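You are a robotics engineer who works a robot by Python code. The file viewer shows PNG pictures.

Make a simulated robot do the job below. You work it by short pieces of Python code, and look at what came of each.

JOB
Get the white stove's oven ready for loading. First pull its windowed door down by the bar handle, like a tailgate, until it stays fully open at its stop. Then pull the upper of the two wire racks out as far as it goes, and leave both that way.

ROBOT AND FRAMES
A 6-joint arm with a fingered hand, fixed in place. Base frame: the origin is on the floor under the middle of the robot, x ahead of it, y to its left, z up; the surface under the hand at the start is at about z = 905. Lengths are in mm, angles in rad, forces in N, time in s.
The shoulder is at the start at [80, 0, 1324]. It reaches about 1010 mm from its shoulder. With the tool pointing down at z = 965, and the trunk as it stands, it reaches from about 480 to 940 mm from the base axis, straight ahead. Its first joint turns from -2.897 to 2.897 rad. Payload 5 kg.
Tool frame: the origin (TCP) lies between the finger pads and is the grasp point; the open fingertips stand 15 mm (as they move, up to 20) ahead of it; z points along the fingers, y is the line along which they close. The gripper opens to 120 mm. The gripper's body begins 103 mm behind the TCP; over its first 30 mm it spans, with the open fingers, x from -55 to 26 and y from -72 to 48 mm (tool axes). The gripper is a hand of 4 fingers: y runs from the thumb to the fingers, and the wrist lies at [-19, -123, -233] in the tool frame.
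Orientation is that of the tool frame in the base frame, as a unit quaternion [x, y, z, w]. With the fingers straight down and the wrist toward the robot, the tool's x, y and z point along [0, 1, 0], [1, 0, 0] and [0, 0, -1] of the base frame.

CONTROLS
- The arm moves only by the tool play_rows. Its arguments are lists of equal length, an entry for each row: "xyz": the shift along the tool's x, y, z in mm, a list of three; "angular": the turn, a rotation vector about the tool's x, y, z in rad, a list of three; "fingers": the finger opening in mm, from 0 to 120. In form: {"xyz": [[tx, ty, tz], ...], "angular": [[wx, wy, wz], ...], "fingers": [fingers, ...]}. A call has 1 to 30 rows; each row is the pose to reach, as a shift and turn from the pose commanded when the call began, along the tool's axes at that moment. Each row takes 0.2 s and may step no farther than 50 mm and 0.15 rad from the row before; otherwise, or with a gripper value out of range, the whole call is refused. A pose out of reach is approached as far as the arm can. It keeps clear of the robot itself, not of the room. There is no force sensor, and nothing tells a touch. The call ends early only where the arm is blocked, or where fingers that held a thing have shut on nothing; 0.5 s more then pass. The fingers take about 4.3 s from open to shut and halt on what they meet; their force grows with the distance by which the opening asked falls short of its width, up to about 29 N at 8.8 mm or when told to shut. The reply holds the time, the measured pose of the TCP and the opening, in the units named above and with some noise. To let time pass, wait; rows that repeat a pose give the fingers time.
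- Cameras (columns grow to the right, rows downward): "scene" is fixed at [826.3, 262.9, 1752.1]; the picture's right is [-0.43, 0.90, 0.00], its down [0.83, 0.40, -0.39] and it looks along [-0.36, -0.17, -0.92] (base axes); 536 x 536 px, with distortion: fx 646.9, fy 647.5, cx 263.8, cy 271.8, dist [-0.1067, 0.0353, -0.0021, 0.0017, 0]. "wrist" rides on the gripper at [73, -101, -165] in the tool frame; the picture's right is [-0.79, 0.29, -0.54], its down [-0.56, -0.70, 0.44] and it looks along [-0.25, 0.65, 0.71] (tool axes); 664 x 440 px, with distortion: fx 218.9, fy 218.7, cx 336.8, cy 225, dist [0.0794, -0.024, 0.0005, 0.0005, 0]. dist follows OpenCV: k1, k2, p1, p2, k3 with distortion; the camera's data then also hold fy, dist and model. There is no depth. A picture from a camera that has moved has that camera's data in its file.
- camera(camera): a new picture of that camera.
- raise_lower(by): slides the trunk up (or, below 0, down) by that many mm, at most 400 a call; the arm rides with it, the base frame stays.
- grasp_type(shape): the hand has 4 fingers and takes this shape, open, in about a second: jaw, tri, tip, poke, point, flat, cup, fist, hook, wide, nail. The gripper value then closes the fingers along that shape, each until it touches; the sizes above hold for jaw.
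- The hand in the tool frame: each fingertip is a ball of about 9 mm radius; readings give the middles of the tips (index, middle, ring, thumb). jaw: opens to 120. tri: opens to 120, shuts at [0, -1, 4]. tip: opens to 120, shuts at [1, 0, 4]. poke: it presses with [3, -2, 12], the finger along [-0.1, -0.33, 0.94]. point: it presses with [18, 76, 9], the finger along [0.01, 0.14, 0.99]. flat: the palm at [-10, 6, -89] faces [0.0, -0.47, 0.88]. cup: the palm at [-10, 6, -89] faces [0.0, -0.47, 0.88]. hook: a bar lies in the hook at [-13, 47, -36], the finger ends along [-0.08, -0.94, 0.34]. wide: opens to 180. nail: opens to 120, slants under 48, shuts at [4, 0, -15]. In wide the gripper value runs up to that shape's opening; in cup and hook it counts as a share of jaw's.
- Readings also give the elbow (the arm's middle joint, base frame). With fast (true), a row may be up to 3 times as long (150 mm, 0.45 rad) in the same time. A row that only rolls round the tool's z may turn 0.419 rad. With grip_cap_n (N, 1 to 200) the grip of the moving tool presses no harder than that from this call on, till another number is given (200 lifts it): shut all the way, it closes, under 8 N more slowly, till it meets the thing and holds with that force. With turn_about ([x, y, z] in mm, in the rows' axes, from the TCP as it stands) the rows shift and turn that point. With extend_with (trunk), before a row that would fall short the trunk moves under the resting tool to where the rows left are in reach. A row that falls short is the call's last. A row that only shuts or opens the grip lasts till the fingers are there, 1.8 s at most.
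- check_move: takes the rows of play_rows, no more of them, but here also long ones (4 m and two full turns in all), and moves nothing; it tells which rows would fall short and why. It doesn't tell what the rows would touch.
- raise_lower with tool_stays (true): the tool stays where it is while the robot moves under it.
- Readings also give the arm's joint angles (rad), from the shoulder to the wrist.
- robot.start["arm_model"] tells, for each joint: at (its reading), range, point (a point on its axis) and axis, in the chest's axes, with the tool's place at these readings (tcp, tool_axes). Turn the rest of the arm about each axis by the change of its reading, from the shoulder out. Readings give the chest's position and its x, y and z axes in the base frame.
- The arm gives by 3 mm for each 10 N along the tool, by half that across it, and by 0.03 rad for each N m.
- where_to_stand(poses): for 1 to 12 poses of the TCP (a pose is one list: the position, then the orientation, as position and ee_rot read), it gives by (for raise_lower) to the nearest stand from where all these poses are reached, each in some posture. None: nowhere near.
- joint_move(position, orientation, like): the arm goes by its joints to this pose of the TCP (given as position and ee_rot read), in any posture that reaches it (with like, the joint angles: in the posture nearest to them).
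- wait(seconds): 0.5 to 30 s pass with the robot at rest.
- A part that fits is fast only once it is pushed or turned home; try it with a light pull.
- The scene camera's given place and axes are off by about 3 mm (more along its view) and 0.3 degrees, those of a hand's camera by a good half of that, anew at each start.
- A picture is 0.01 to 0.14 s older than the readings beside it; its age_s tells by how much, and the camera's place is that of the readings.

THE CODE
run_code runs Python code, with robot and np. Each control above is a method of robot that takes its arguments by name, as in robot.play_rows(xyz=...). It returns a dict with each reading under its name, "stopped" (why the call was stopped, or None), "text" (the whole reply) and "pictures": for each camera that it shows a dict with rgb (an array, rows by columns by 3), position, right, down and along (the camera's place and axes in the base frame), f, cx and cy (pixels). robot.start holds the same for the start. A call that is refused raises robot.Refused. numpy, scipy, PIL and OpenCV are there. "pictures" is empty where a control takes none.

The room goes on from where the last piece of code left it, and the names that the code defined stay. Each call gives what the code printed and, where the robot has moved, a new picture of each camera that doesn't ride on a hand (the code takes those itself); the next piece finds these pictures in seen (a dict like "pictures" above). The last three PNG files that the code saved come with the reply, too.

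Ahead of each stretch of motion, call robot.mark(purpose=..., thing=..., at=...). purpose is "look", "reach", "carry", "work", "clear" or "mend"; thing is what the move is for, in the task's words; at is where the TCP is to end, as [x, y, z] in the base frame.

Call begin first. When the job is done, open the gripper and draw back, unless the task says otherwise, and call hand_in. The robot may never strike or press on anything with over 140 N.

Request:
begin()

```text
The code runs in /workdir/runs/start0.
time_s: 0.0
position: [714.1, 28.1, 1064.7]
ee_rot: [0.707, 0.707, 0.001, 0.0]
finger_gap: 119.5
shape: jaw
fingertips: [[8.3, 67.9, 4.8], [-14.1, 68.6, 5.0], [-36.2, 69.1, -0.2], [0.6, -69.0, 2.1]]
joint angles: [-0.017, 0.689, 0.0, 1.859, -0.01, -1.901, 0.01]
elbow: [369.9, 5.7, 1036.2]
trunk travel left (down, up): [-603.0, 237.0]
chest position: [0.8, 0.2, 1327.0]
chest axes: [[1.0, -0.0004, -0.0001], [0.0004, 1.0, 0.0], [0.0001, 0.0, 1.0]]
at 0 s; pictures: scene
```

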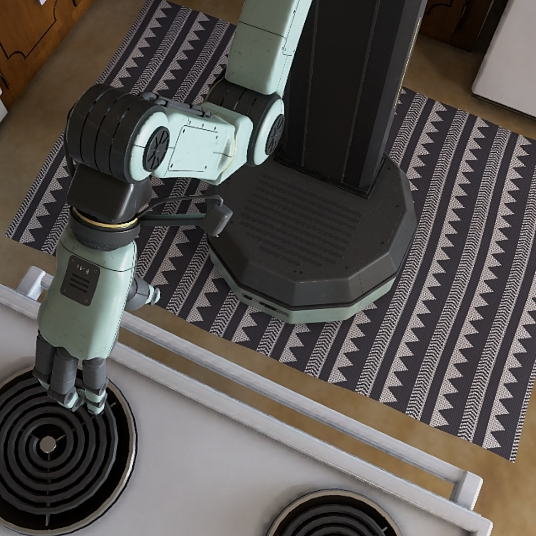

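```python
import json
from PIL import Image
s=robot.start
for k,v in s.items():
    if k not in('pictures','text'): print(k, v)
print(s['text'])
r=robot.camera(camera='wrist')
w=r['pictures']['wrist']
print({k:v for k,v in w.items() if k!='rgb'})
Image.fromarray(w['rgb']).resize((1328,880),Image.LANCZOS).save('w0.png')
sc=s['pictures']['scene']
print({k:v for k,v in sc.items() if k!='rgb'})
Image.fromarray(sc['rgb']).resize((1072,1072),Image.LANCZOS).save('s0.png')
```

```text
stopped None
time_s 0.0
position [714.1, 28.1, 1064.7]
ee_rot [0.707, 0.707, 0.001, 0.0]
finger_gap 119.5
shape jaw
fingertips [[8.3, 67.9, 4.8], [-14.1, 68.6, 5.0], [-36.2, 69.1, -0.2], [0.6, -69.0, 2.1]]
joint angles [-0.017, 0.689, 0.0, 1.859, -0.01, -1.901, 0.01]
elbow [369.9, 5.7, 1036.2]
trunk travel left (down, up) [-603.0, 237.0]
chest position [0.8, 0.2, 1327.0]
chest axes [[1.0, -0.0004, -0.0001], [0.0004, 1.0, 0.0], [0.0001, 0.0, 1.0]]
arm_model {'at': [-0.01728, 0.68906, 0.0, 1.85825, -0.01117, -1.90154, 0.01047], 'range': [[-2.86234, 2.86234], [-1.15192, 2.16421], [0.0, 0.0], [0.03491, 2.56563], [-2.86234, 2.86234], [-2.00713, 2.00713], [-3.00197, 3.00197]], 'point': [[79.9, 0.0, 101.1], [79.9, 0.0, -3.9], [157.5, 1.3, -98.2], [368.6, 5.0, -293.5], [461.5, 6.6, -225.1], [590.9, 8.8, -33.6], [633.0, 8.8, -89.5]], 'axis': [[0.0001, 0.0, -1.0], [0.0173, -0.9998, 0.0], [0.0, 0.0, 0.0], [0.0173, -0.9998, 0.0], [0.5598, 0.0097, 0.8286], [0.008, -0.9999, 0.0063], [0.6019, -0.0002, -0.7986]], 'slides': [False, False, False, False, False, False, False], 'tcp': [713.9, 28.3, -266.6], 'tool_axes': [[0.0004, 1.0, 0.0], [1.0, -0.0004, 0.0001], [0.0001, 0.0, -1.0]]}
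time_s: 0.0
position: [714.1, 28.1, 1064.7]
ee_rot: [0.707, 0.707, 0.001, 0.0]
finger_gap: 119.5
shape: jaw
fingertips: [[8.3, 67.9, 4.8], [-14.1, 68.6, 5.0], [-36.2, 69.1, -0.2], [0.6, -69.0, 2.1]]
joint angles: [-0.017, 0.689, 0.0, 1.859, -0.01, -1.901, 0.01]
elbow: [369.9, 5.7, 1036.2]
trunk travel left (down, up): [-603.0, 237.0]
chest position: [0.8, 0.2, 1327.0]
chest axes: [[1.0, -0.0004, -0.0001], [0.0004, 1.0, 0.0], [0.0001, 0.0, 1.0]]
{'position': array([ 613.4,  100.7, 1229.3]), 'right': array([ 0.2868, -0.7898,  0.5422]), 'down': array([-0.7011, -0.5587, -0.4431]), 'along': array([ 0.6529, -0.2531, -0.7139]), 'f': 218.9, 'cx': 336.8, 'cy': 225.0, 'fy': 218.7, 'dist': array([ 0.0794, -0.024 ,  0.0005,  0.0005,  0.    ]), 'model': 'radial', 'age_s': 0.043}
{'position': array([ 826.3,  262.9, 1752.1]), 'right': array([-0.4346,  0.9006,  0.    ]), 'down': array([ 0.8277,  0.3994, -0.3942]), 'along': array([-0.3551, -0.1713, -0.919 ]), 'f': 646.9, 'cx': 263.8, 'cy': 271.8, 'fy': 647.5, 'dist': array([-0.1067,  0.0353, -0.0021,  0.0017,  0.    ]), 'model': 'radial', 'age_s': 0.036}
at 0 s; pictures: w0.png, s0.png
```

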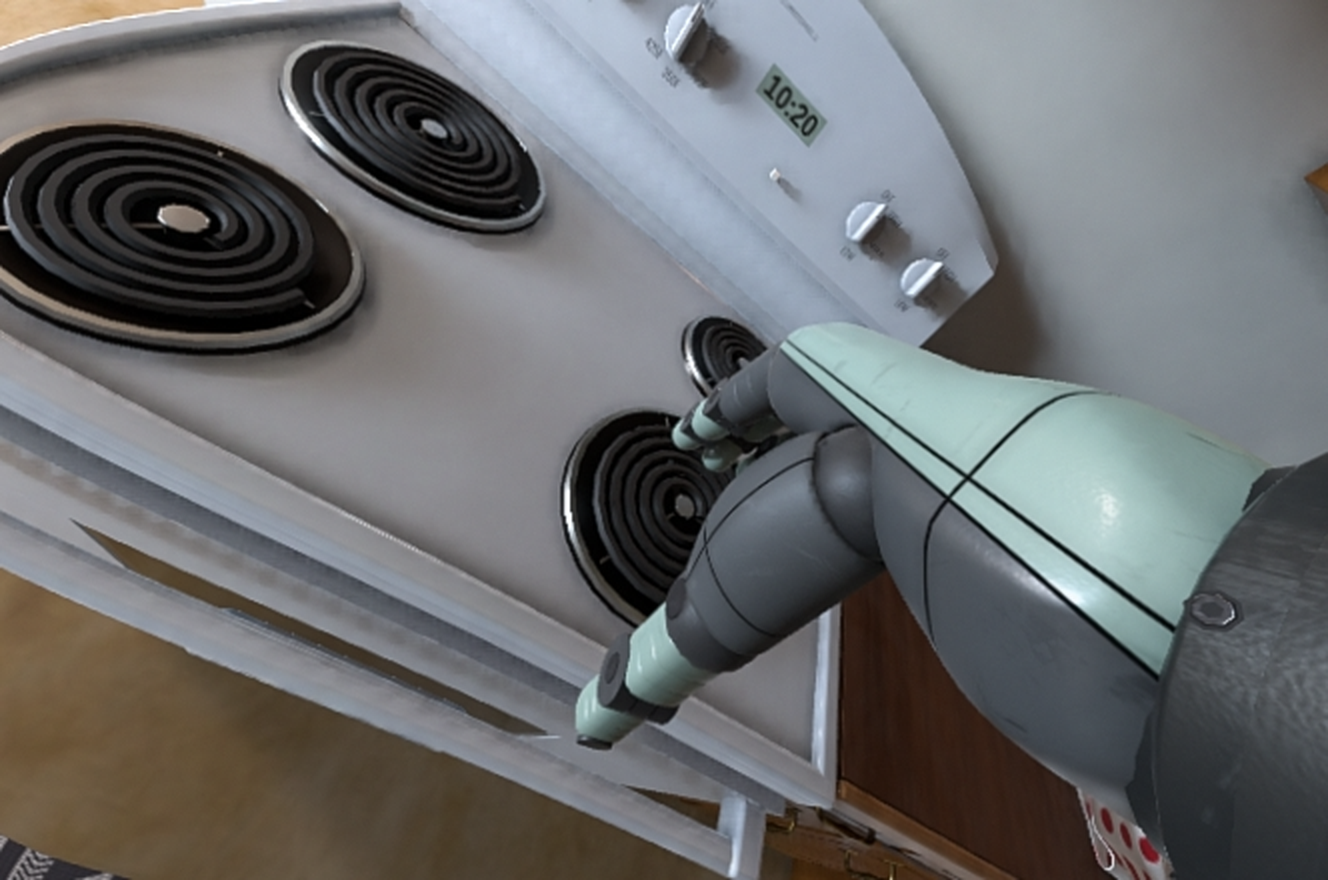

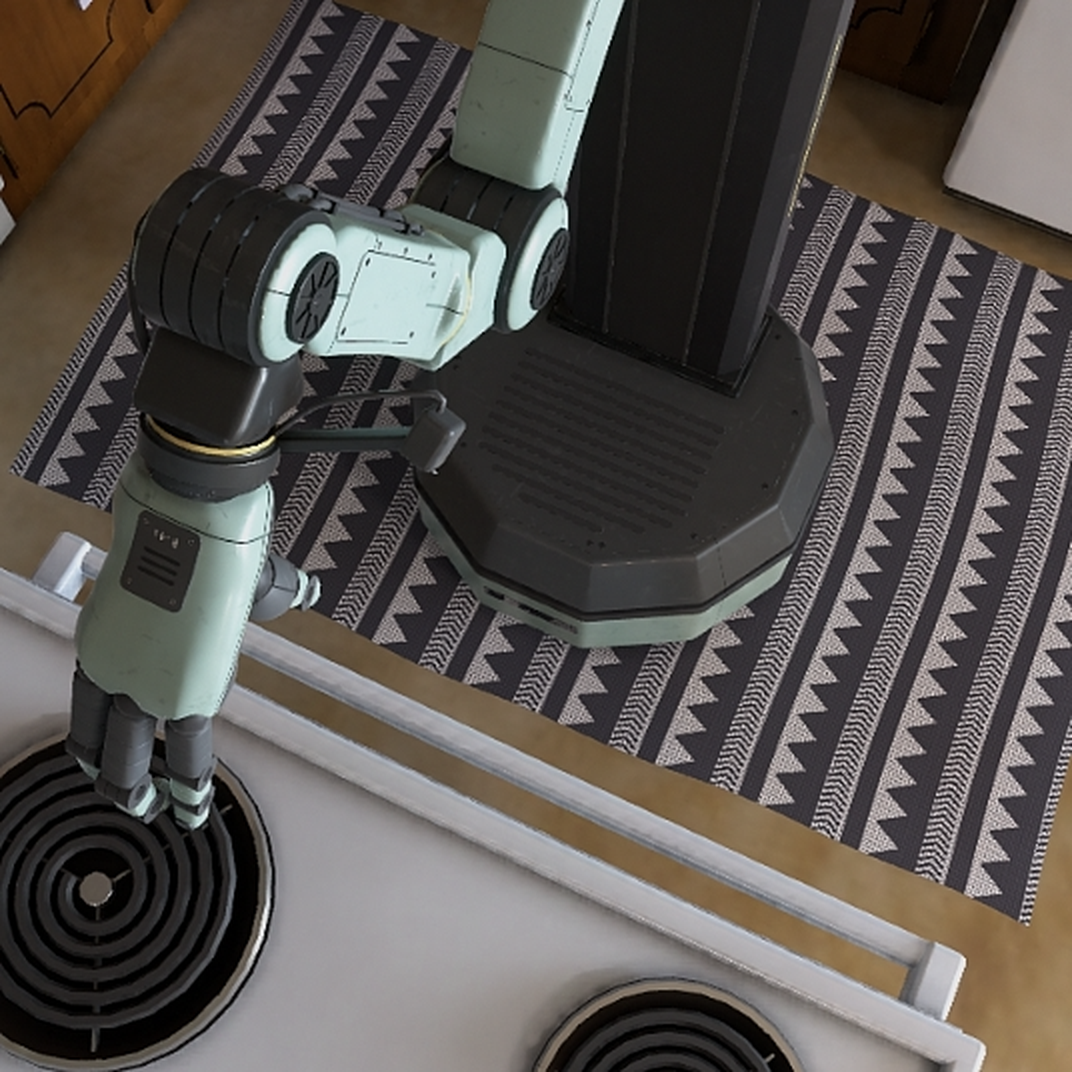

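```python
import cv2
from scipy.spatial.transform import Rotation as Rot
np.set_printoptions(precision=3,suppress=True,linewidth=160)
def KD(c): return np.array([[c['f'],0,c['cx']],[0,c.get('fy',c['f']),c['cy']],[0,0,1.]]),np.array(c.get('dist',np.zeros(5)),float)
def RC(c):
    R=np.array([c['right'],c['down'],c['along']],float).T
    u,_,vt=np.linalg.svd(R); return u@vt
def ray(c,px):
    K,D=KD(c)
    p=cv2.undistortPointsIter(np.array(px,float).reshape(-1,1,2),K,D,None,None,(cv2.TERM_CRITERIA_COUNT|cv2.TERM_CRITERIA_EPS,200,1e-10)).reshape(-1,2)
    d=np.c_[p,np.ones(len(p))]@RC(c).T
    d/=np.linalg.norm(d,axis=1)[:,None]
    return d[0] if np.ndim(px)==1 else d
def proj(c,P):
    K,D=KD(c); P=np.array(P,float)
    q=(P.reshape(-1,3)-c['position'])@RC(c)
    x=q[:,0]/q[:,2]; y=q[:,1]/q[:,2]; r2=x*x+y*y
    f=1+D[0]*r2+D[1]*r2*r2
    xd=x*f+2*D[2]*x*y+D[3]*(r2+2*x*x); yd=y*f+D[2]*(r2+2*y*y)+2*D[3]*x*y
    o=np.c_[K[0,0]*xd+K[0,2],K[1,1]*yd+K[1,2]]
    o[(q[:,2]<=0)|(r2>4.2)]=-1e4
    return o[0] if P.ndim==1 else o
def onplane(c,px,ax,val):
    d=ray(c,px); p=np.array(c['position'],float)
    t=(val-p[ax])/d[...,ax]
    return p+d*np.array(t)[...,None]
def tri(obs):
    A=np.zeros((3,3));b=np.zeros(3);L=[]
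    for c,px in obs:
        d=ray(c,px);M=np.eye(3)-np.outer(d,d);A+=M;b+=M@c['position'];L.append((M,c['position']))
    P=np.linalg.solve(A,b)
    return P,[round(float(np.linalg.norm(M@(P-p))),1) for M,p in L]
def crop(c,x0,y0,x1,y1,k,name,gamma=1.0,step=10):
    im=c['rgb'][y0:y1,x0:x1]
    im=(255*(im/255.)**gamma).astype(np.uint8)
    im=cv2.resize(im,None,fx=k,fy=k,interpolation=cv2.INTER_CUBIC)
    for x in range((x0+step-1)//step*step,x1,step):
        X=int((x-x0+.5)*k); cv2.line(im,(X,0),(X,8),(255,255,0),1); cv2.putText(im,str(x),(X-10,20),0,0.35,(255,255,0),1)
    for y in range((y0+step-1)//step*step,y1,step):
        Y=int((y-y0+.5)*k); cv2.line(im,(0,Y),(8,Y),(255,255,0),1); cv2.putText(im,str(y),(10,Y+4),0,0.35,(255,255,0),1)
    Image.fromarray(im).save(name)
w0=w;s0=sc
print('burner',tri([(w0,(341.5,252)),(s0,(47.7,444))]))
crop(w0,320,350,440,440,9,'a.png');crop(s0,0,250,90,330,10,'b.png');crop(s0,420,446,510,536,10,'c.png')
```

```text
burner (array([841.327, -34.323, 928.028]), [0.1, 0.1])
at 0 s; pictures: a.png, b.png, c.png
```

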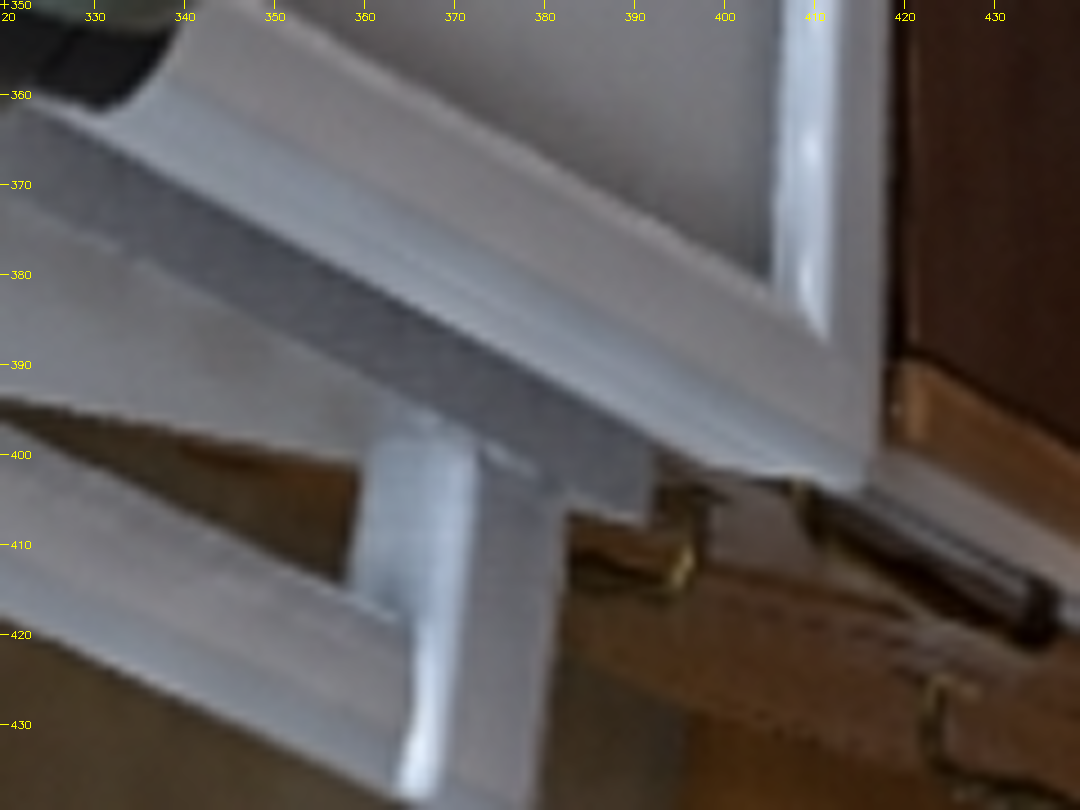

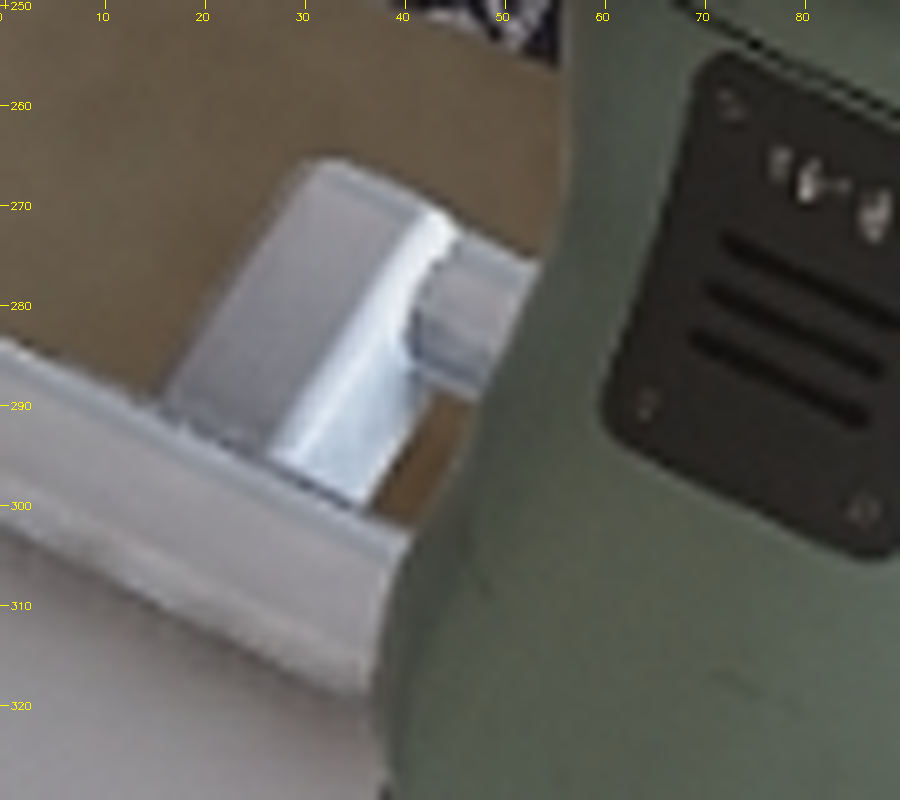

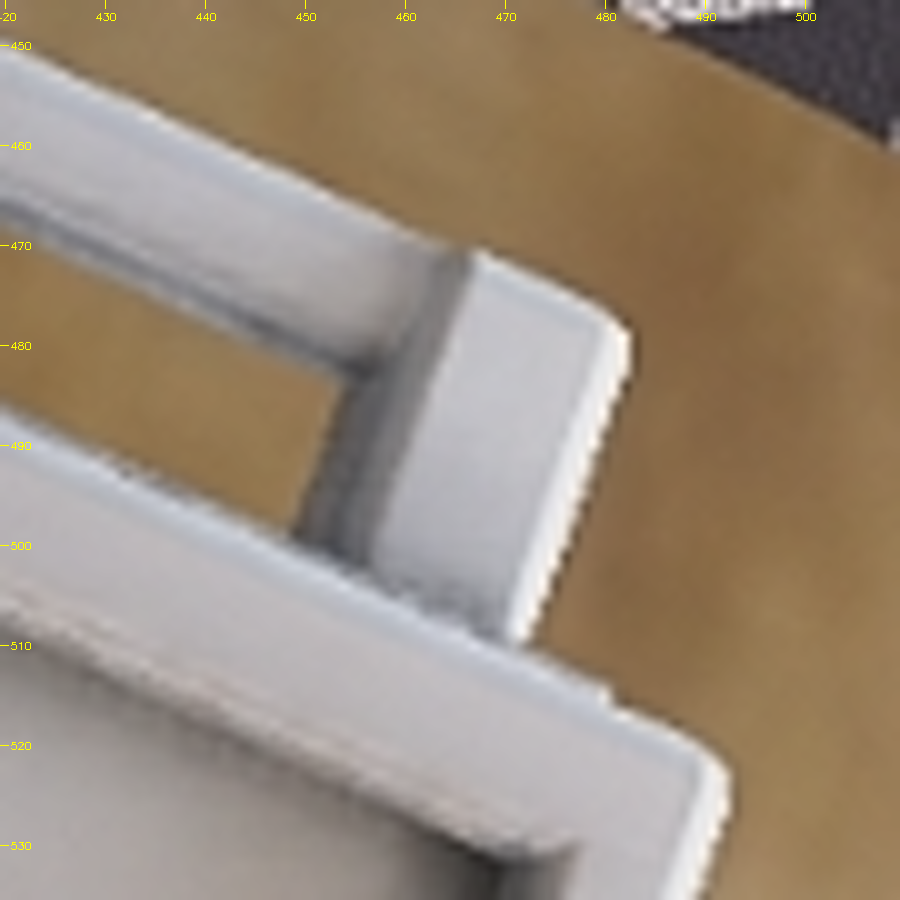

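```python
print('post top inner root',tri([(w0,(372,399)),(s0,(26,295))]))
print('post top outer root',tri([(w0,(382,405.5)),(s0,(16,290))]))
print('post inner front',tri([(w0,(366,437)),(s0,(43,271))]))
for z in (830,840,850,860,870,880):
    print(z,onplane(s0,(43,271),2,z),onplane(s0,(467,471),2,z),onplane(s0,(481,515),2,z))
def ortho(c,z,x0,x1,y0,y1,res):
    xs=np.arange(x1,x0,-res);ys=np.arange(y1,y0,-res)
    X,Y=np.meshgrid(xs,ys,indexing='ij')
    p=proj(c,np.c_[X.ravel(),Y.ravel(),np.full(X.size,z)]).astype(np.float32)
    im=cv2.remap(c['rgb'],p[:,0].reshape(X.shape),p[:,1].reshape(X.shape),cv2.INTER_CUBIC)
    for x in range(int(np.ceil(x0/20)*20),int(x1),20):
        Yp=int((x1-x)/res);cv2.line(im,(0,Yp),(8,Yp),(255,255,0),1);cv2.putText(im,str(x),(10,Yp+4),0,0.35,(255,255,0),1)
    for y in range(int(np.ceil(y0/50)*50),int(y1),50):
        Xp=int((y1-y)/res);cv2.line(im,(Xp,0),(Xp,8),(255,255,0),1);cv2.putText(im,str(y),(Xp-10,20),0,0.35,(255,255,0),1)
    return im
Image.fromarray(np.vstack([ortho(s0,850,520,760,-300,600,.7),ortho(w0,850,520,760,-300,600,.7)])).save('a.png')
crop(w0,0,170,300,440,4,'b.png',step=20)
```

```text
post top inner root (array([ 673.213, -204.953,  862.835]), [2.2, 2.2])
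post top outer root (array([ 672.32 , -224.301,  864.238]), [0.4, 0.4])
post inner front (array([ 627.639, -206.125,  858.53 ]), [1.5, 1.5])
830 [ 620.083 -222.418  830.   ] [619.432 477.495 830.   ] [667.132 515.276 830.   ]
840 [ 622.32  -217.155  840.   ] [621.676 475.168 840.   ] [668.858 512.539 840.   ]
850 [ 624.556 -211.892  850.   ] [623.919 472.841 850.   ] [670.585 509.802 850.   ]
860 [ 626.793 -206.629  860.   ] [626.163 470.514 860.   ] [672.311 507.065 860.   ]
870 [ 629.029 -201.365  870.   ] [628.406 468.186 870.   ] [674.037 504.328 870.   ]
880 [ 631.265 -196.102  880.   ] [630.65  465.859 880.   ] [675.763 501.591 880.   ]
at 0 s; pictures: a.png, b.png
```

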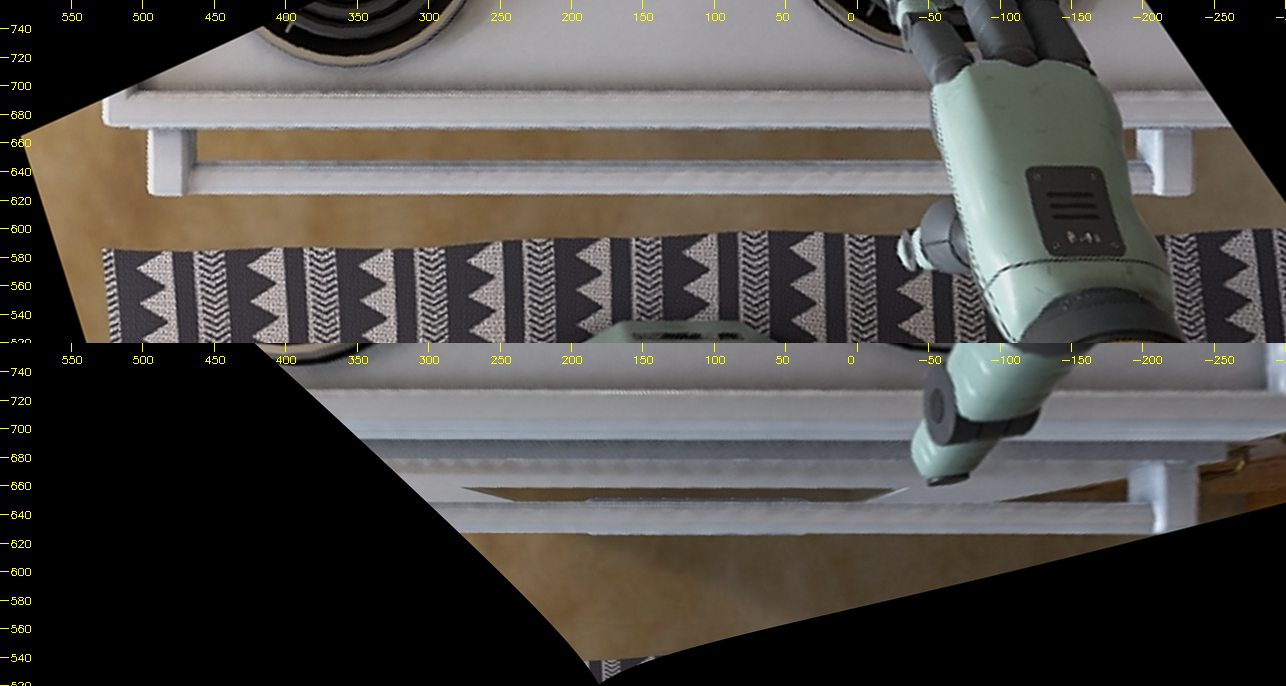

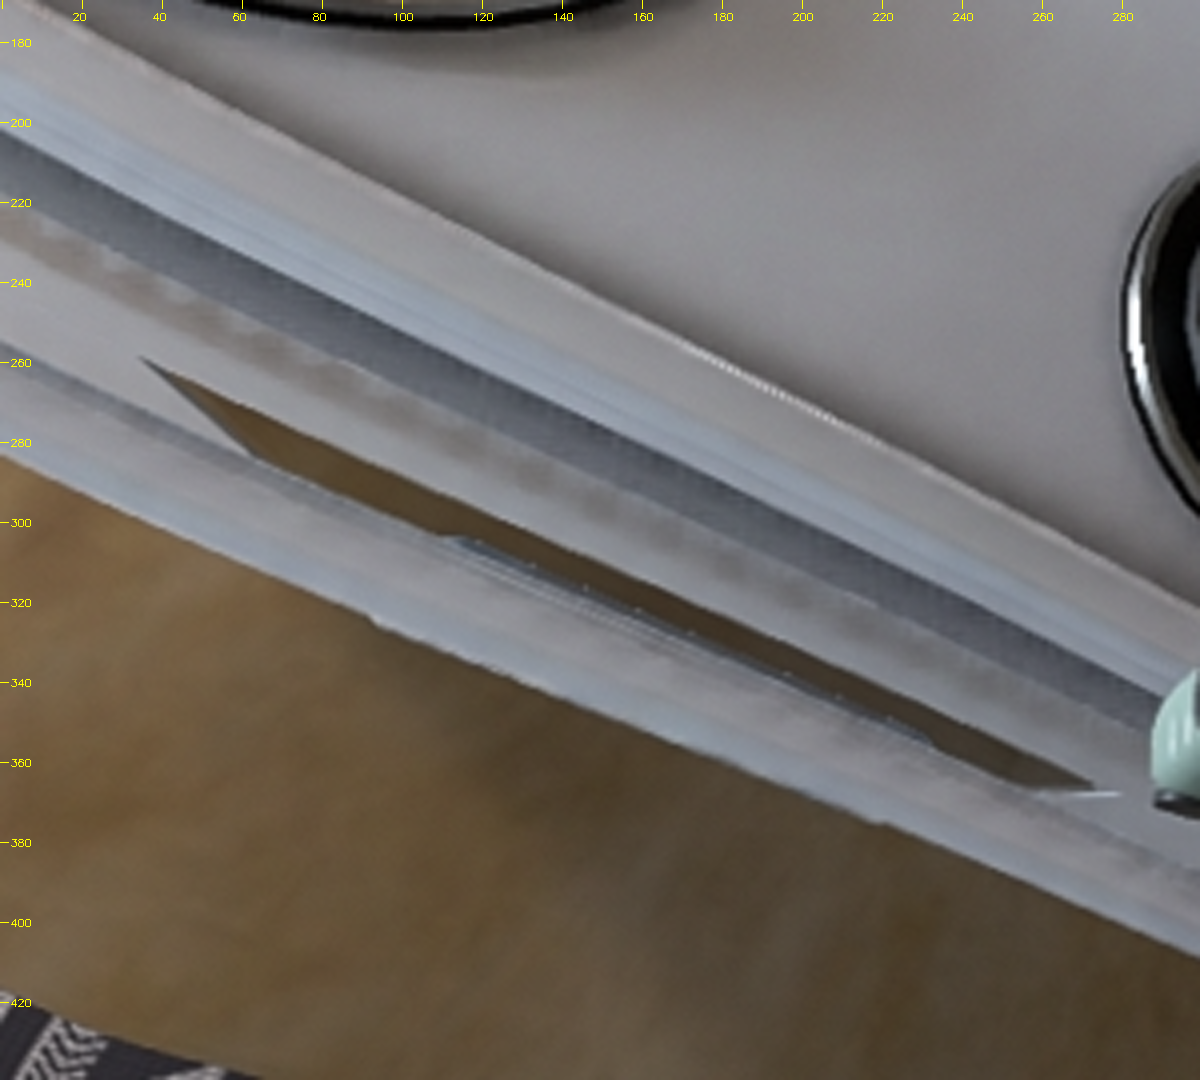

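```python
crop(s0,190,120,430,340,5,'a.png',gamma=0.5,step=20)
for z in (100,150,180,200,220,250,300):
    print(z,onplane(s0,(276,159),2,z),onplane(s0,(367.5,197.5),2,z),onplane(s0,(295,281),2,z),onplane(s0,(245,258),2,z))
# door features in wrist picture on plane x=673
for n,p in dict(winTL=(34.5,258),winTR=(273,366),doorTR=(391,407.5),edge1=(320,394),edge2=(359,401),drawerL=(110,303),drawerR=(233,355)).items():
    print(n,onplane(w0,p,0,673),onplane(w0,p,0,671))
```

```text
100 [-160.359 -172.49   100.   ] [-157.241  125.819  100.   ] [175.446  44.566 100.   ] [ 173.034 -110.848  100.   ]
150 [-130.499 -159.313  150.   ] [-127.475  129.967  150.   ] [195.144  51.174 150.   ] [192.805 -99.536 150.   ]
180 [-112.582 -151.407  180.   ] [-109.615  132.457  180.   ] [206.963  55.139 180.   ] [204.667 -92.749 180.   ]
200 [-100.638 -146.136  200.   ] [-97.709 134.116 200.   ] [214.842  57.782 200.   ] [212.575 -88.225 200.   ]
220 [ -88.694 -140.865  220.   ] [-85.802 135.776 220.   ] [222.721  60.425 220.   ] [220.484 -83.7   220.   ]
250 [ -70.777 -132.959  250.   ] [-67.942 138.265 250.   ] [234.54  64.39 250.  ] [232.346 -76.914 250.   ]
300 [ -40.916 -119.782  300.   ] [-38.176 142.413 300.   ] [254.237  70.997 300.   ] [252.117 -65.602 300.   ]
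winTL [673.    328.027 744.057] [671.    320.398 760.341]
winTR [673.    -67.516 721.285] [671.    -61.871 738.332]
doorTR [ 673.    -227.511  881.38 ] [ 671.    -216.497  893.056]
edge1 [ 673.    -231.043  640.138] [ 671.    -219.911  659.908]
edge2 [ 673.    -226.941  797.614] [ 671.    -215.947  812.1  ]
drawerL [673.    247.338 615.519] [671.    242.417 636.115]
drawerR [673.     -4.973 622.394] [671.     -1.427 642.76 ]
at 0 s; pictures: a.png
```

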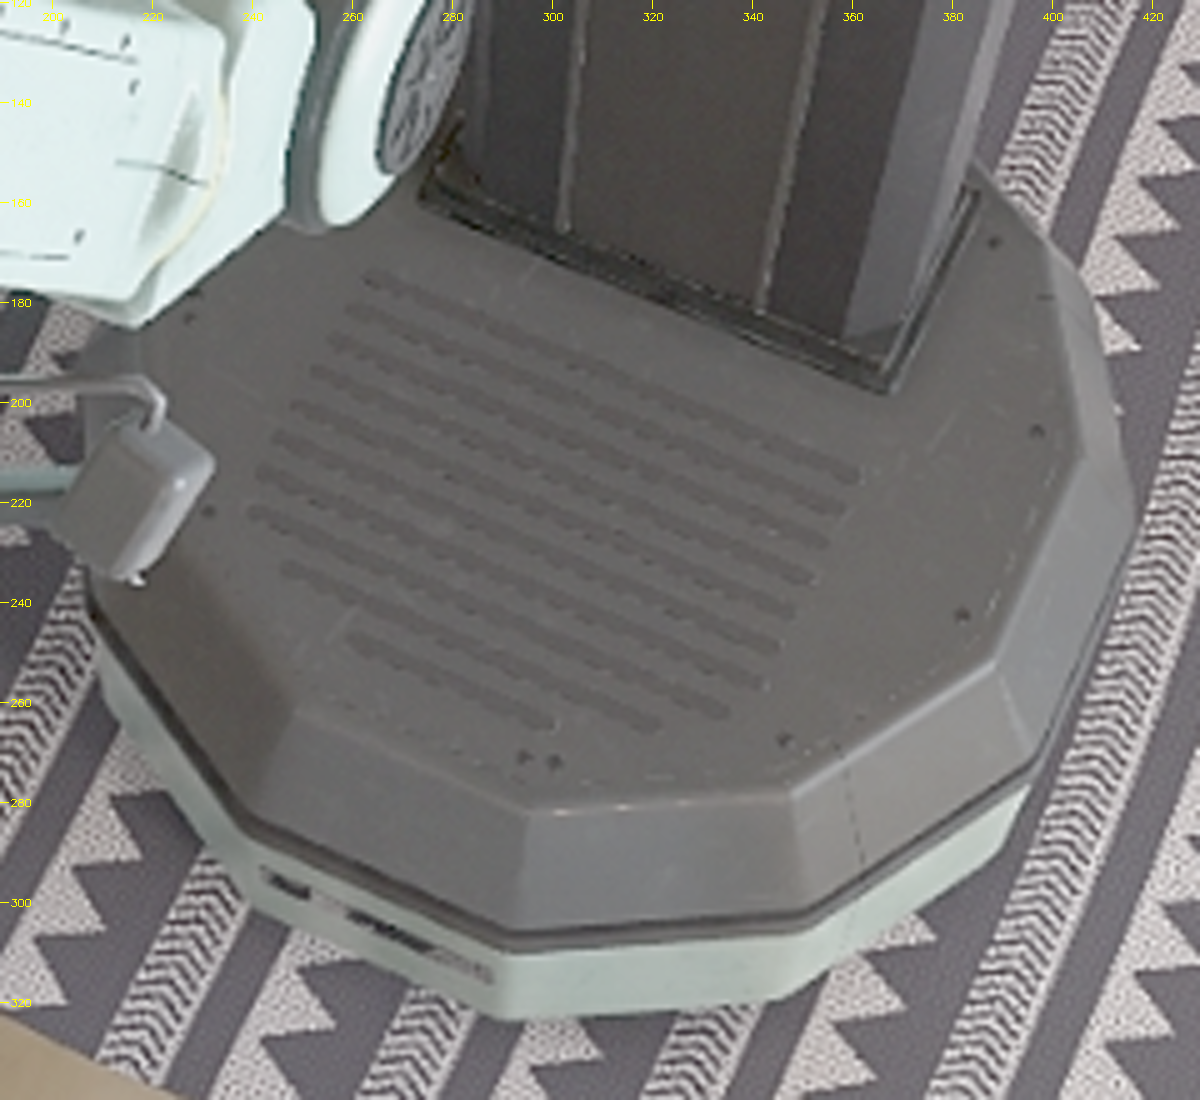

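```python
from scipy.optimize import least_squares
am=robot.start['arm_model']
Q0=np.array(am['at']);RG=np.array(am['range']);PT=np.array(am['point']);AX=np.array(am['axis'])
T0=np.array(am['tcp']);R0=np.array(am['tool_axes']).T
IDX=[0,1,3,4,5,6]
def fk(q,cz=1327.,full=False):
    R=np.eye(3);t=np.zeros(3);pts=[]
    for i in range(7):
        pts.append(R@PT[i]+t)
        if i==2: continue
        Ri=Rot.from_rotvec(AX[i]/np.linalg.norm(AX[i])*(q[i]-Q0[i])).as_matrix()
        t=t+R@(PT[i]-Ri@PT[i]);R=R@Ri
    off=np.array([0.5,0,cz+3])
    if full: return R@T0+t+off,R@R0,np.array(pts)+off
    return R@T0+t+off,R@R0
def ik(p,R,q0,cz,lim=False):
    def f(x):
        q=np.zeros(7);q[IDX]=x;P,Rr=fk(q,cz)
        return np.r_[(P-p)/300,Rot.from_matrix(Rr@R.T).as_rotvec()]
    kw=dict(bounds=(RG[IDX,0],RG[IDX,1])) if lim else {}
    x0=np.array(q0,float)[IDX]
    if lim: x0=np.clip(x0,RG[IDX,0]+1e-4,RG[IDX,1]-1e-4)
    s=least_squares(f,x0,**kw);q=np.zeros(7);q[IDX]=s.x
    return q,np.linalg.norm(s.fun)
def RB(phi,yaw=0):
    a=np.radians(phi);z=np.array([np.cos(a),0,-np.sin(a)]);x=np.array([0,-1.,0]);y=np.cross(z,x)
    return Rot.from_euler('z',yaw,degrees=True).as_matrix()@np.c_[x,y,z]
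def doorpt(P,H,th):
    a=np.radians(th);d=np.array(P,float)-[H[0],0,H[1]]
    return np.array([H[0]+d[0]*np.cos(a)-d[2]*np.sin(a),d[1],H[1]+d[0]*np.sin(a)+d[2]*np.cos(a)])
for y in (280,380):
  for seed in ([-.7,.4,0,1.8,.6,-1.5,2.5],[-.7,.4,0,1.8,-.6,-1.5,-2.5],[-.7,.4,0,1.8,2.5,1.5,0]):
    print('y',y,seed);q=np.array(seed)
    for th in range(0,91,15):
        b=doorpt([637,y,850],(695,390),th);R=RB(10-25*th/90);p=b+R[:,2]*12
        q,e=ik(p,R,q,1050);_,_,pts=fk(q,1050,True)
        print(th,b.round(),q.round(2),round(e,3),'el',pts[3].round(),'wr',pts[5].round())
```

```text
y 280 [-0.7, 0.4, 0, 1.8, 0.6, -1.5, 2.5]
0 [637. 280. 850.] [-0.69  0.6   0.    2.01 -0.49 -1.94  3.5 ] 0.0 el [283. 168. 736.] wr [ 441.  300. 1010.]
15 [520. 280. 819.] [-0.91  0.37  0.    2.28 -0.68 -1.97  3.56] 0.0 el [193. 145. 684.] wr [313. 300. 964.]
30 [415. 280. 759.] [-1.2   0.1   0.    2.37 -0.87 -1.89  3.8 ] 0.0 el [109.  73. 648.] wr [197. 300. 889.]
45 [329. 280. 674.] [-1.5  -0.12  0.    2.24 -1.01 -1.82  4.2 ] 0.0 el [ 80.  -8. 640.] wr [103. 300. 788.]
60 [268. 280. 570.] [-1.73 -0.19  0.    1.94 -1.07 -1.8   4.63] 0.0 el [ 86. -38. 642.] wr [ 34. 300. 666.]
75 [236. 280. 453.] [-1.85 -0.13  0.    1.49 -1.06 -1.72  5.02] 0.0 el [ 84. -13. 640.] wr [ -5. 300. 532.]
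90 [235. 280. 332.] [-1.87  0.12  0.    0.72 -1.09 -1.52  5.49] 0.0 el [ 56.  82. 649.] wr [-10. 300. 394.]
y 280 [-0.7, 0.4, 0, 1.8, -0.6, -1.5, -2.5]
0 [637. 280. 850.] [-0.69  0.6   0.    2.01 -0.49 -1.94 -2.79] 0.0 el [283. 168. 736.] wr [ 441.  300. 1010.]
15 [520. 280. 819.] [-0.91  0.37  0.    2.28 -0.68 -1.97 -2.72] 0.0 el [193. 145. 684.] wr [313. 300. 964.]
30 [415. 280. 759.] [-1.2   0.1   0.    2.37 -0.87 -1.89 -2.48] 0.0 el [109.  73. 648.] wr [197. 300. 889.]
45 [329. 280. 674.] [-1.5  -0.12  0.    2.24 -1.01 -1.82 -2.08] 0.0 el [ 80.  -8. 640.] wr [103. 300. 788.]
60 [268. 280. 570.] [-1.73 -0.19  0.    1.94 -1.07 -1.8  -1.66] 0.0 el [ 86. -38. 642.] wr [ 34. 300. 666.]
75 [236. 280. 453.] [-1.85 -0.13  0.    1.49 -1.06 -1.72 -1.26] 0.0 el [ 84. -13. 640.] wr [ -5. 300. 532.]
90 [235. 280. 332.] [-1.87  0.12  0.    0.72 -1.09 -1.52 -0.79] 0.0 el [ 56.  82. 649.] wr [-10. 300. 394.]
y 280 [-0.7, 0.4, 0, 1.8, 2.5, 1.5, 0]
0 [637. 280. 850.] [-0.69  0.6   0.    2.01  2.65  1.94  0.36] 0.0 el [283. 168. 736.] wr [ 441.  300. 1009.]
15 [520. 280. 819.] [-0.91  0.37  0.    2.28  2.46  1.97  0.42] 0.0 el [193. 145. 684.] wr [313. 300. 964.]
30 [415. 280. 759.] [-1.2   0.1   0.    2.37  2.27  1.89  0.66] 0.0 el [109.  73. 648.] wr [197. 300. 889.]
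45 [329. 280. 674.] [-1.5  -0.12  0.    2.24  2.13  1.82  1.06] 0.0 el [ 80.  -8. 640.] wr [103. 300. 787.]
60 [268. 280. 570.] [-1.73 -0.19  0.    1.94  2.08  1.8   1.49] 0.0 el [ 86. -38. 642.] wr [ 34. 300. 666.]
75 [236. 280. 453.] [-1.85 -0.13  0.    1.49  2.08  1.72  1.88] 0.0 el [ 84. -13. 640.] wr [ -5. 300. 532.]
90 [235. 280. 332.] [-1.86  0.12  0.    0.72  2.05  1.52  2.35] 0.0 el [ 56.  82. 649.] wr [-10. 300. 394.]
y 380 [-0.7, 0.4, 0, 1.8, 0.6, -1.5, 2.5]
0 [637. 380. 850.] [-0.84  0.72  0.    1.75 -0.56 -1.86  3.64] 0.0 el [279. 220. 767.] wr [ 441.  400. 1010.]
15 [520. 380. 819.] [-1.04  0.51  0.    2.01 -0.74 -1.91  3.71] 0.0 el [197. 200. 712.] wr [313. 400. 964.]
30 [415. 380. 759.] [-1.29  0.29  0.    2.09 -0.9  -1.88  3.91] 0.0 el [124. 147. 670.] wr [197. 400. 889.]
45 [329. 380. 674.] [-1.52  0.12  0.    1.98 -1.01 -1.82  4.24] 0.0 el [ 85.  87. 650.] wr [103. 400. 788.]
60 [268. 380. 570.] [-1.69  0.05  0.    1.69 -1.06 -1.76  4.62] 0.0 el [ 73.  61. 645.] wr [ 34. 400. 666.]
75 [236. 380. 453.] [-1.78  0.12  0.    1.21 -1.08 -1.65  5.02] 0.0 el [ 62.  85. 650.] wr [ -5. 400. 532.]
90 [235. 380. 332.] [-1.79  0.46  0.    0.21 -1.16 -1.37  5.62] 0.055 el [ 33. 211. 702.] wr [ -7. 388. 412.]
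y 380 [-0.7, 0.4, 0, 1.8, -0.6, -1.5, -2.5]
0 [637. 380. 850.] [-0.84  0.72  0.    1.75 -0.56 -1.86 -2.64] 0.0 el [279. 220. 767.] wr [ 441.  400. 1010.]
15 [520. 380. 819.] [-1.04  0.51  0.    2.01 -0.74 -1.91 -2.57] 0.0 el [197. 200. 712.] wr [313. 400. 964.]
30 [415. 380. 759.] [-1.29  0.29  0.    2.09 -0.9  -1.88 -2.37] 0.0 el [124. 147. 670.] wr [197. 400. 889.]
45 [329. 380. 674.] [-1.52  0.12  0.    1.98 -1.01 -1.82 -2.04] 0.0 el [ 85.  87. 650.] wr [103. 400. 788.]
60 [268. 380. 570.] [-1.69  0.05  0.    1.69 -1.06 -1.76 -1.67] 0.0 el [ 73.  61. 645.] wr [ 34. 400. 666.]
75 [236. 380. 453.] [-1.78  0.12  0.    1.21 -1.08 -1.65 -1.27] 0.0 el [ 62.  85. 650.] wr [ -5. 400. 532.]
90 [235. 380. 332.] [-1.79  0.46  0.    0.21 -1.16 -1.37 -0.66] 0.055 el [ 33. 211. 702.] wr [ -7. 388. 412.]
y 380 [-0.7, 0.4, 0, 1.8, 2.5, 1.5, 0]
0 [637. 380. 850.] [-0.84  0.72  0.    1.75  2.58  1.86  0.5 ] 0.0 el [279. 220. 767.] wr [ 441.  400. 1009.]
15 [520. 380. 819.] [-1.04  0.51  0.    2.01  2.4   1.91  0.57] 0.0 el [197. 200. 712.] wr [313. 400. 964.]
30 [415. 380. 759.] [-1.29  0.29  0.    2.09  2.24  1.88  0.77] 0.0 el [124. 147. 670.] wr [197. 400. 889.]
45 [329. 380. 674.] [-1.52  0.12  0.    1.98  2.13  1.82  1.1 ] 0.0 el [ 85.  87. 650.] wr [103. 400. 787.]
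60 [268. 380. 570.] [-1.69  0.05  0.    1.69  2.08  1.76  1.47] 0.0 el [ 73.  60. 645.] wr [ 34. 400. 666.]
75 [236. 380. 453.] [-1.78  0.12  0.    1.21  2.06  1.65  1.88] 0.0 el [ 62.  85. 650.] wr [ -5. 400. 532.]
90 [235. 380. 332.] [-1.79  0.46  0.    0.21  1.99  1.37  2.48] 0.055 el [ 33. 211. 702.] wr [ -7. 388. 412.]
at 0 s; pictures: none, as the robot has not moved
```

```python
def pose(r): return np.array(r['position'],float),Rot.from_quat(r['ee_rot']).as_matrix()
cmdP,cmdR=pose(robot.start)
def rows(poses,P=None,R=None):
    P=cmdP if P is None else P;R=cmdR if R is None else R
    xyz=[];ang=[];prev=np.zeros(3)
    for p,Rr in poses:
        xyz.append((R.T@(p-P)).round(2).tolist())
        v=Rot.from_matrix(R.T@Rr).as_rotvec();n=np.linalg.norm(v)
        if n>1e-6:
            v2=v*(1-2*np.pi/n)
            if np.linalg.norm(v2-prev)<np.linalg.norm(v-prev): v=v2
        prev=v;ang.append(v.round(5).tolist())
    return xyz,ang
def steps(poses):
    pp=[(cmdP,cmdR)]+list(poses)
    return max(np.linalg.norm(a[0]-b[0]) for a,b in zip(pp,pp[1:])),max(Rot.from_matrix(a[1].T@b[1]).magnitude() for a,b in zip(pp,pp[1:]))
def play(poses,f,**kw):
    global cmdP,cmdR,last
    xyz,ang=rows(poses);f=[float(f)]*len(poses) if np.isscalar(f) else [float(v) for v in f]
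    last=robot.play_rows(xyz=xyz,angular=ang,fingers=f,**kw)
    cmdP,cmdR=np.array(poses[-1][0],float),poses[-1][1]
    print(last['text']);P,R=pose(last)
    print('stopped',last['stopped'],'| meas-cmd',(P-cmdP).round(1),Rot.from_matrix(R@cmdR.T).as_rotvec().round(3))
    return last
def check(poses,f=60):
    xyz,ang=rows(poses);print(robot.check_move(xyz=xyz,angular=ang,fingers=[f]*len(poses))['text'])
def ease(n,a=3):
    v=np.array([min(1,(i+1)/(a+.5),(n-i)/(a+.5)) for i in range(n)]);return np.cumsum(v)/v.sum()
def wrist(name=None,g=1.0):
    c=robot.camera(camera='wrist')['pictures']['wrist']
    if name: Image.fromarray((255*(c['rgb']/255.)**g).astype(np.uint8)).resize((1328,880),Image.LANCZOS).save(name)
    return c
YG=330;DZ=-280
q1,e=ik(np.array([570,YG,857-DZ]),RB(5),[-.75,.6,0,1.9,-.5,-1.9,-2.7],1327);print(q1,e)
path=[fk(Q0+(q1-Q0)*s) for s in ease(26,2)]
print(steps(path));print(np.array([p for p,_ in path]).round())
check(path)
```

```text
[-0.916  0.549  0.     2.099 -0.689 -1.955 -2.724] 4.788824424799883e-14
(np.float64(18.03870646693496), 0.13212940445822702)
[[ 713.   33. 1063.]
 [ 709.   43. 1061.]
 [ 704.   54. 1060.]
 [ 700.   65. 1060.]
 [ 696.   76. 1060.]
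 [ 691.   87. 1061.]
 [ 687.   97. 1062.]
 [ 683.  108. 1064.]
 [ 679.  119. 1066.]
 [ 675.  130. 1069.]
 [ 671.  141. 1072.]
 [ 666.  153. 1076.]
 [ 662.  164. 1080.]
 [ 657.  176. 1085.]
 [ 652.  189. 1089.]
 [ 647.  202. 1094.]
 [ 641.  215. 1099.]
 [ 634.  228. 1104.]
 [ 627.  242. 1109.]
 [ 620.  256. 1114.]
 [ 612.  270. 1119.]
 [ 603.  284. 1124.]
 [ 593.  299. 1128.]
 [ 583.  313. 1132.]
 [ 575.  324. 1136.]
 [ 570.  330. 1137.]]
every row is in reach
fingertips at the last pose, as now bent (base frame): [[568.0, 322.0, 1068.0], [569.0, 344.0, 1067.0], [564.0, 366.0, 1067.0], [578.0, 330.0, 1205.0]]
at 0 s; pictures: scene
```

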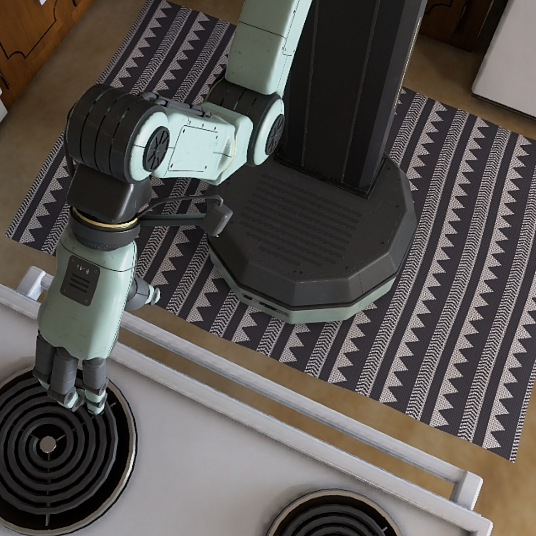

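```python
q1,e=ik(np.array([570,YG,852-DZ]),RB(0),q1,1327);print(q1,e)
E=ease(26,2);path=[fk(Q0+(q1-Q0)*s) for s in E];print(steps(path))
robot.mark(purpose='reach',thing='oven door bar handle',at=[570,YG,852])
r=play(path,120-62*E)
w1=wrist('w1.png');s1=robot.camera(camera='scene')['pictures']['scene']
```

```text
[-0.938  0.487  0.     2.111 -0.732 -1.844 -2.693] 7.813897774285865e-11
(np.float64(18.17692958993124), 0.13133113377204547)
time_s: 6.3
position: [571.1, 329.8, 1131.9]
ee_rot: [0.501, -0.5, 0.5, -0.499]
finger_gap: 58.3
shape: jaw
fingertips: [[7.4, 37.3, 4.6], [-14.2, 38.4, 5.1], [-35.9, 39.1, 0.1], [-0.1, -39.4, 3.4]]
joint angles: [-0.935, 0.485, 0.0, 2.107, -0.731, -1.845, -2.693]
elbow: [213.5, 182.2, 981.3]
joints allow a turn about the tool's z of: [2.094, -0.349]
trunk travel left (down, up): [-603.0, 237.0]
chest position: [0.8, 0.3, 1327.0]
chest axes: [[1.0, 0.0, -0.0001], [0.0, 1.0, -0.0001], [0.0001, 0.0001, 1.0]]
stopped None | meas-cmd [ 1.1 -0.2 -0.1] [-0.002  0.002 -0.   ]
at 6 s; pictures: scene, w1.png
```

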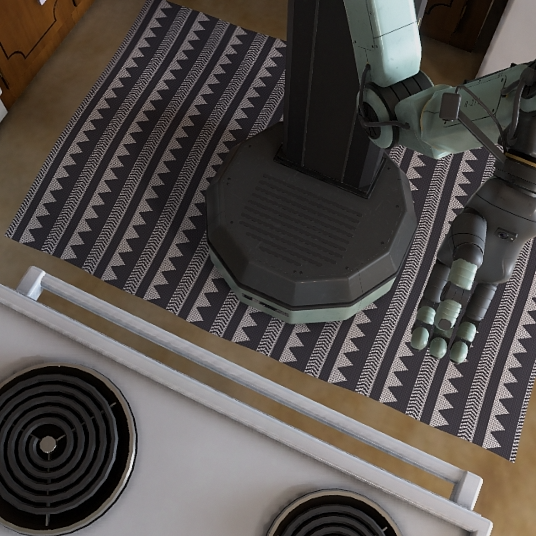

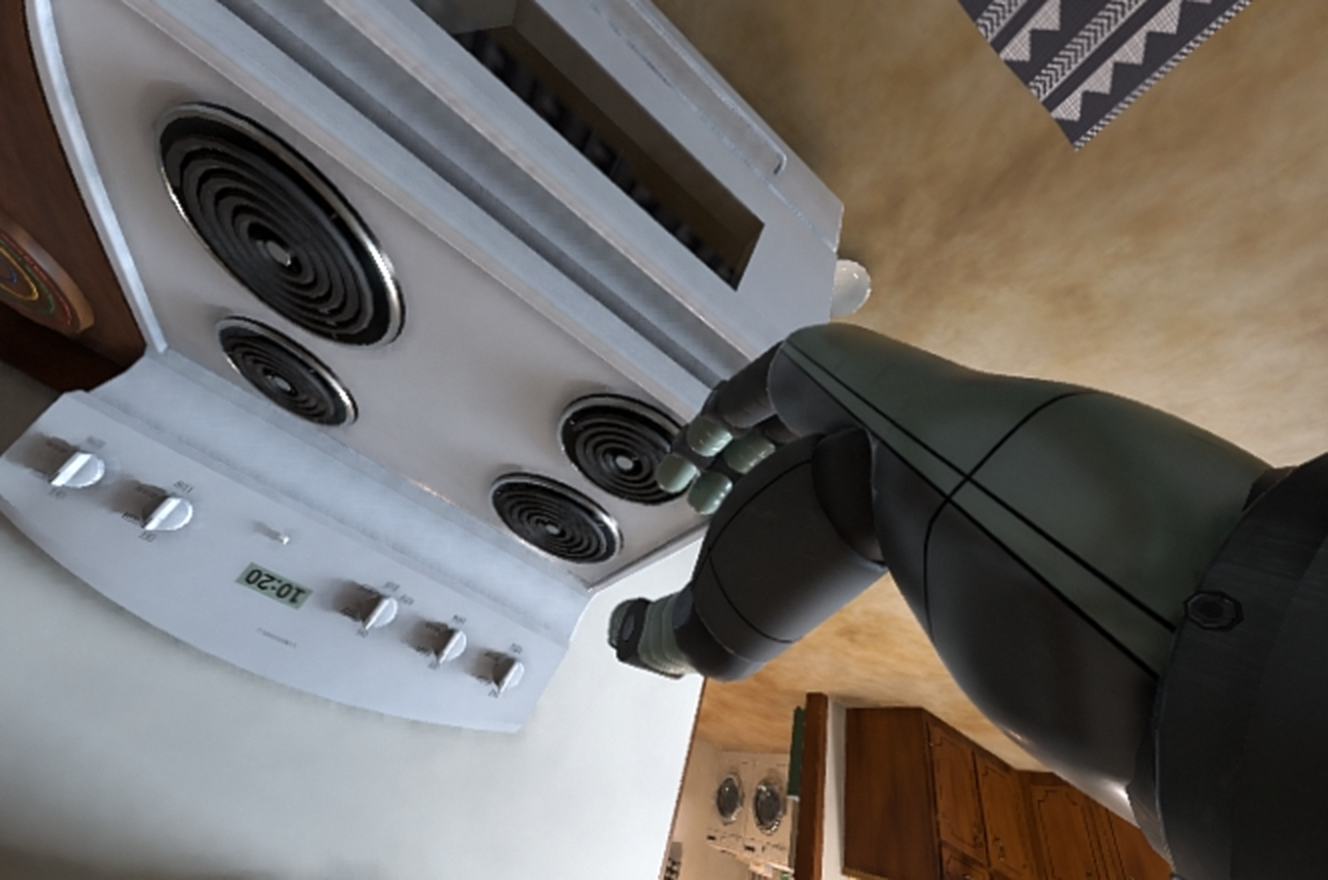

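```python
r=robot.raise_lower(by=DZ);print(r['text']);cmdP=cmdP+[0,0,DZ]
w2=wrist('w2.png');s2=robot.camera(camera='scene')['pictures']['scene']
def orthox(c,x,y0,y1,z0,z1,res,g=1.):
    zs=np.arange(z1,z0,-res);ys=np.arange(y1,y0,-res)
    Z,Y=np.meshgrid(zs,ys,indexing='ij')
    p=proj(c,np.c_[np.full(Z.size,x),Y.ravel(),Z.ravel()]).astype(np.float32)
    im=cv2.remap((255*(c['rgb']/255.)**g).astype(np.uint8),p[:,0].reshape(Z.shape),p[:,1].reshape(Z.shape),cv2.INTER_CUBIC)
    for z in range(int(np.ceil(z0/50)*50),int(z1),50):
        Yp=int((z1-z)/res);cv2.line(im,(0,Yp),(8,Yp),(255,255,0),1);cv2.putText(im,str(z),(10,Yp+4),0,0.35,(255,255,0),1)
    for y in range(int(np.ceil(y0/50)*50),int(y1),50):
        Xp=int((y1-y)/res);cv2.line(im,(Xp,0),(Xp,8),(255,255,0),1);cv2.putText(im,str(y),(Xp-10,20),0,0.35,(255,255,0),1)
    return im
Image.fromarray(np.hstack([orthox(c,675,-200,600,-20,950,1.1) for c in (w1,w2)])).save('a.png')
```

```text
time_s: 10.4
position: [569.4, 329.7, 851.8]
ee_rot: [0.501, -0.5, 0.5, -0.499]
finger_gap: 58.3
shape: jaw
fingertips: [[7.4, 37.3, 4.6], [-14.2, 38.4, 5.1], [-35.9, 39.1, 0.1], [-0.1, -39.4, 3.4]]
joint angles: [-0.937, 0.485, 0.0, 2.108, -0.733, -1.845, -2.693]
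elbow: [212.3, 181.8, 702.7]
trunk travel left (down, up): [-323.0, 517.0]
chest position: [0.1, -0.0, 1048.7]
chest axes: [[1.0, 0.0, 0.0], [0.0, 1.0, -0.0001], [0.0, 0.0001, 1.0]]
at 10 s; pictures: scene, w2.png, a.png
```

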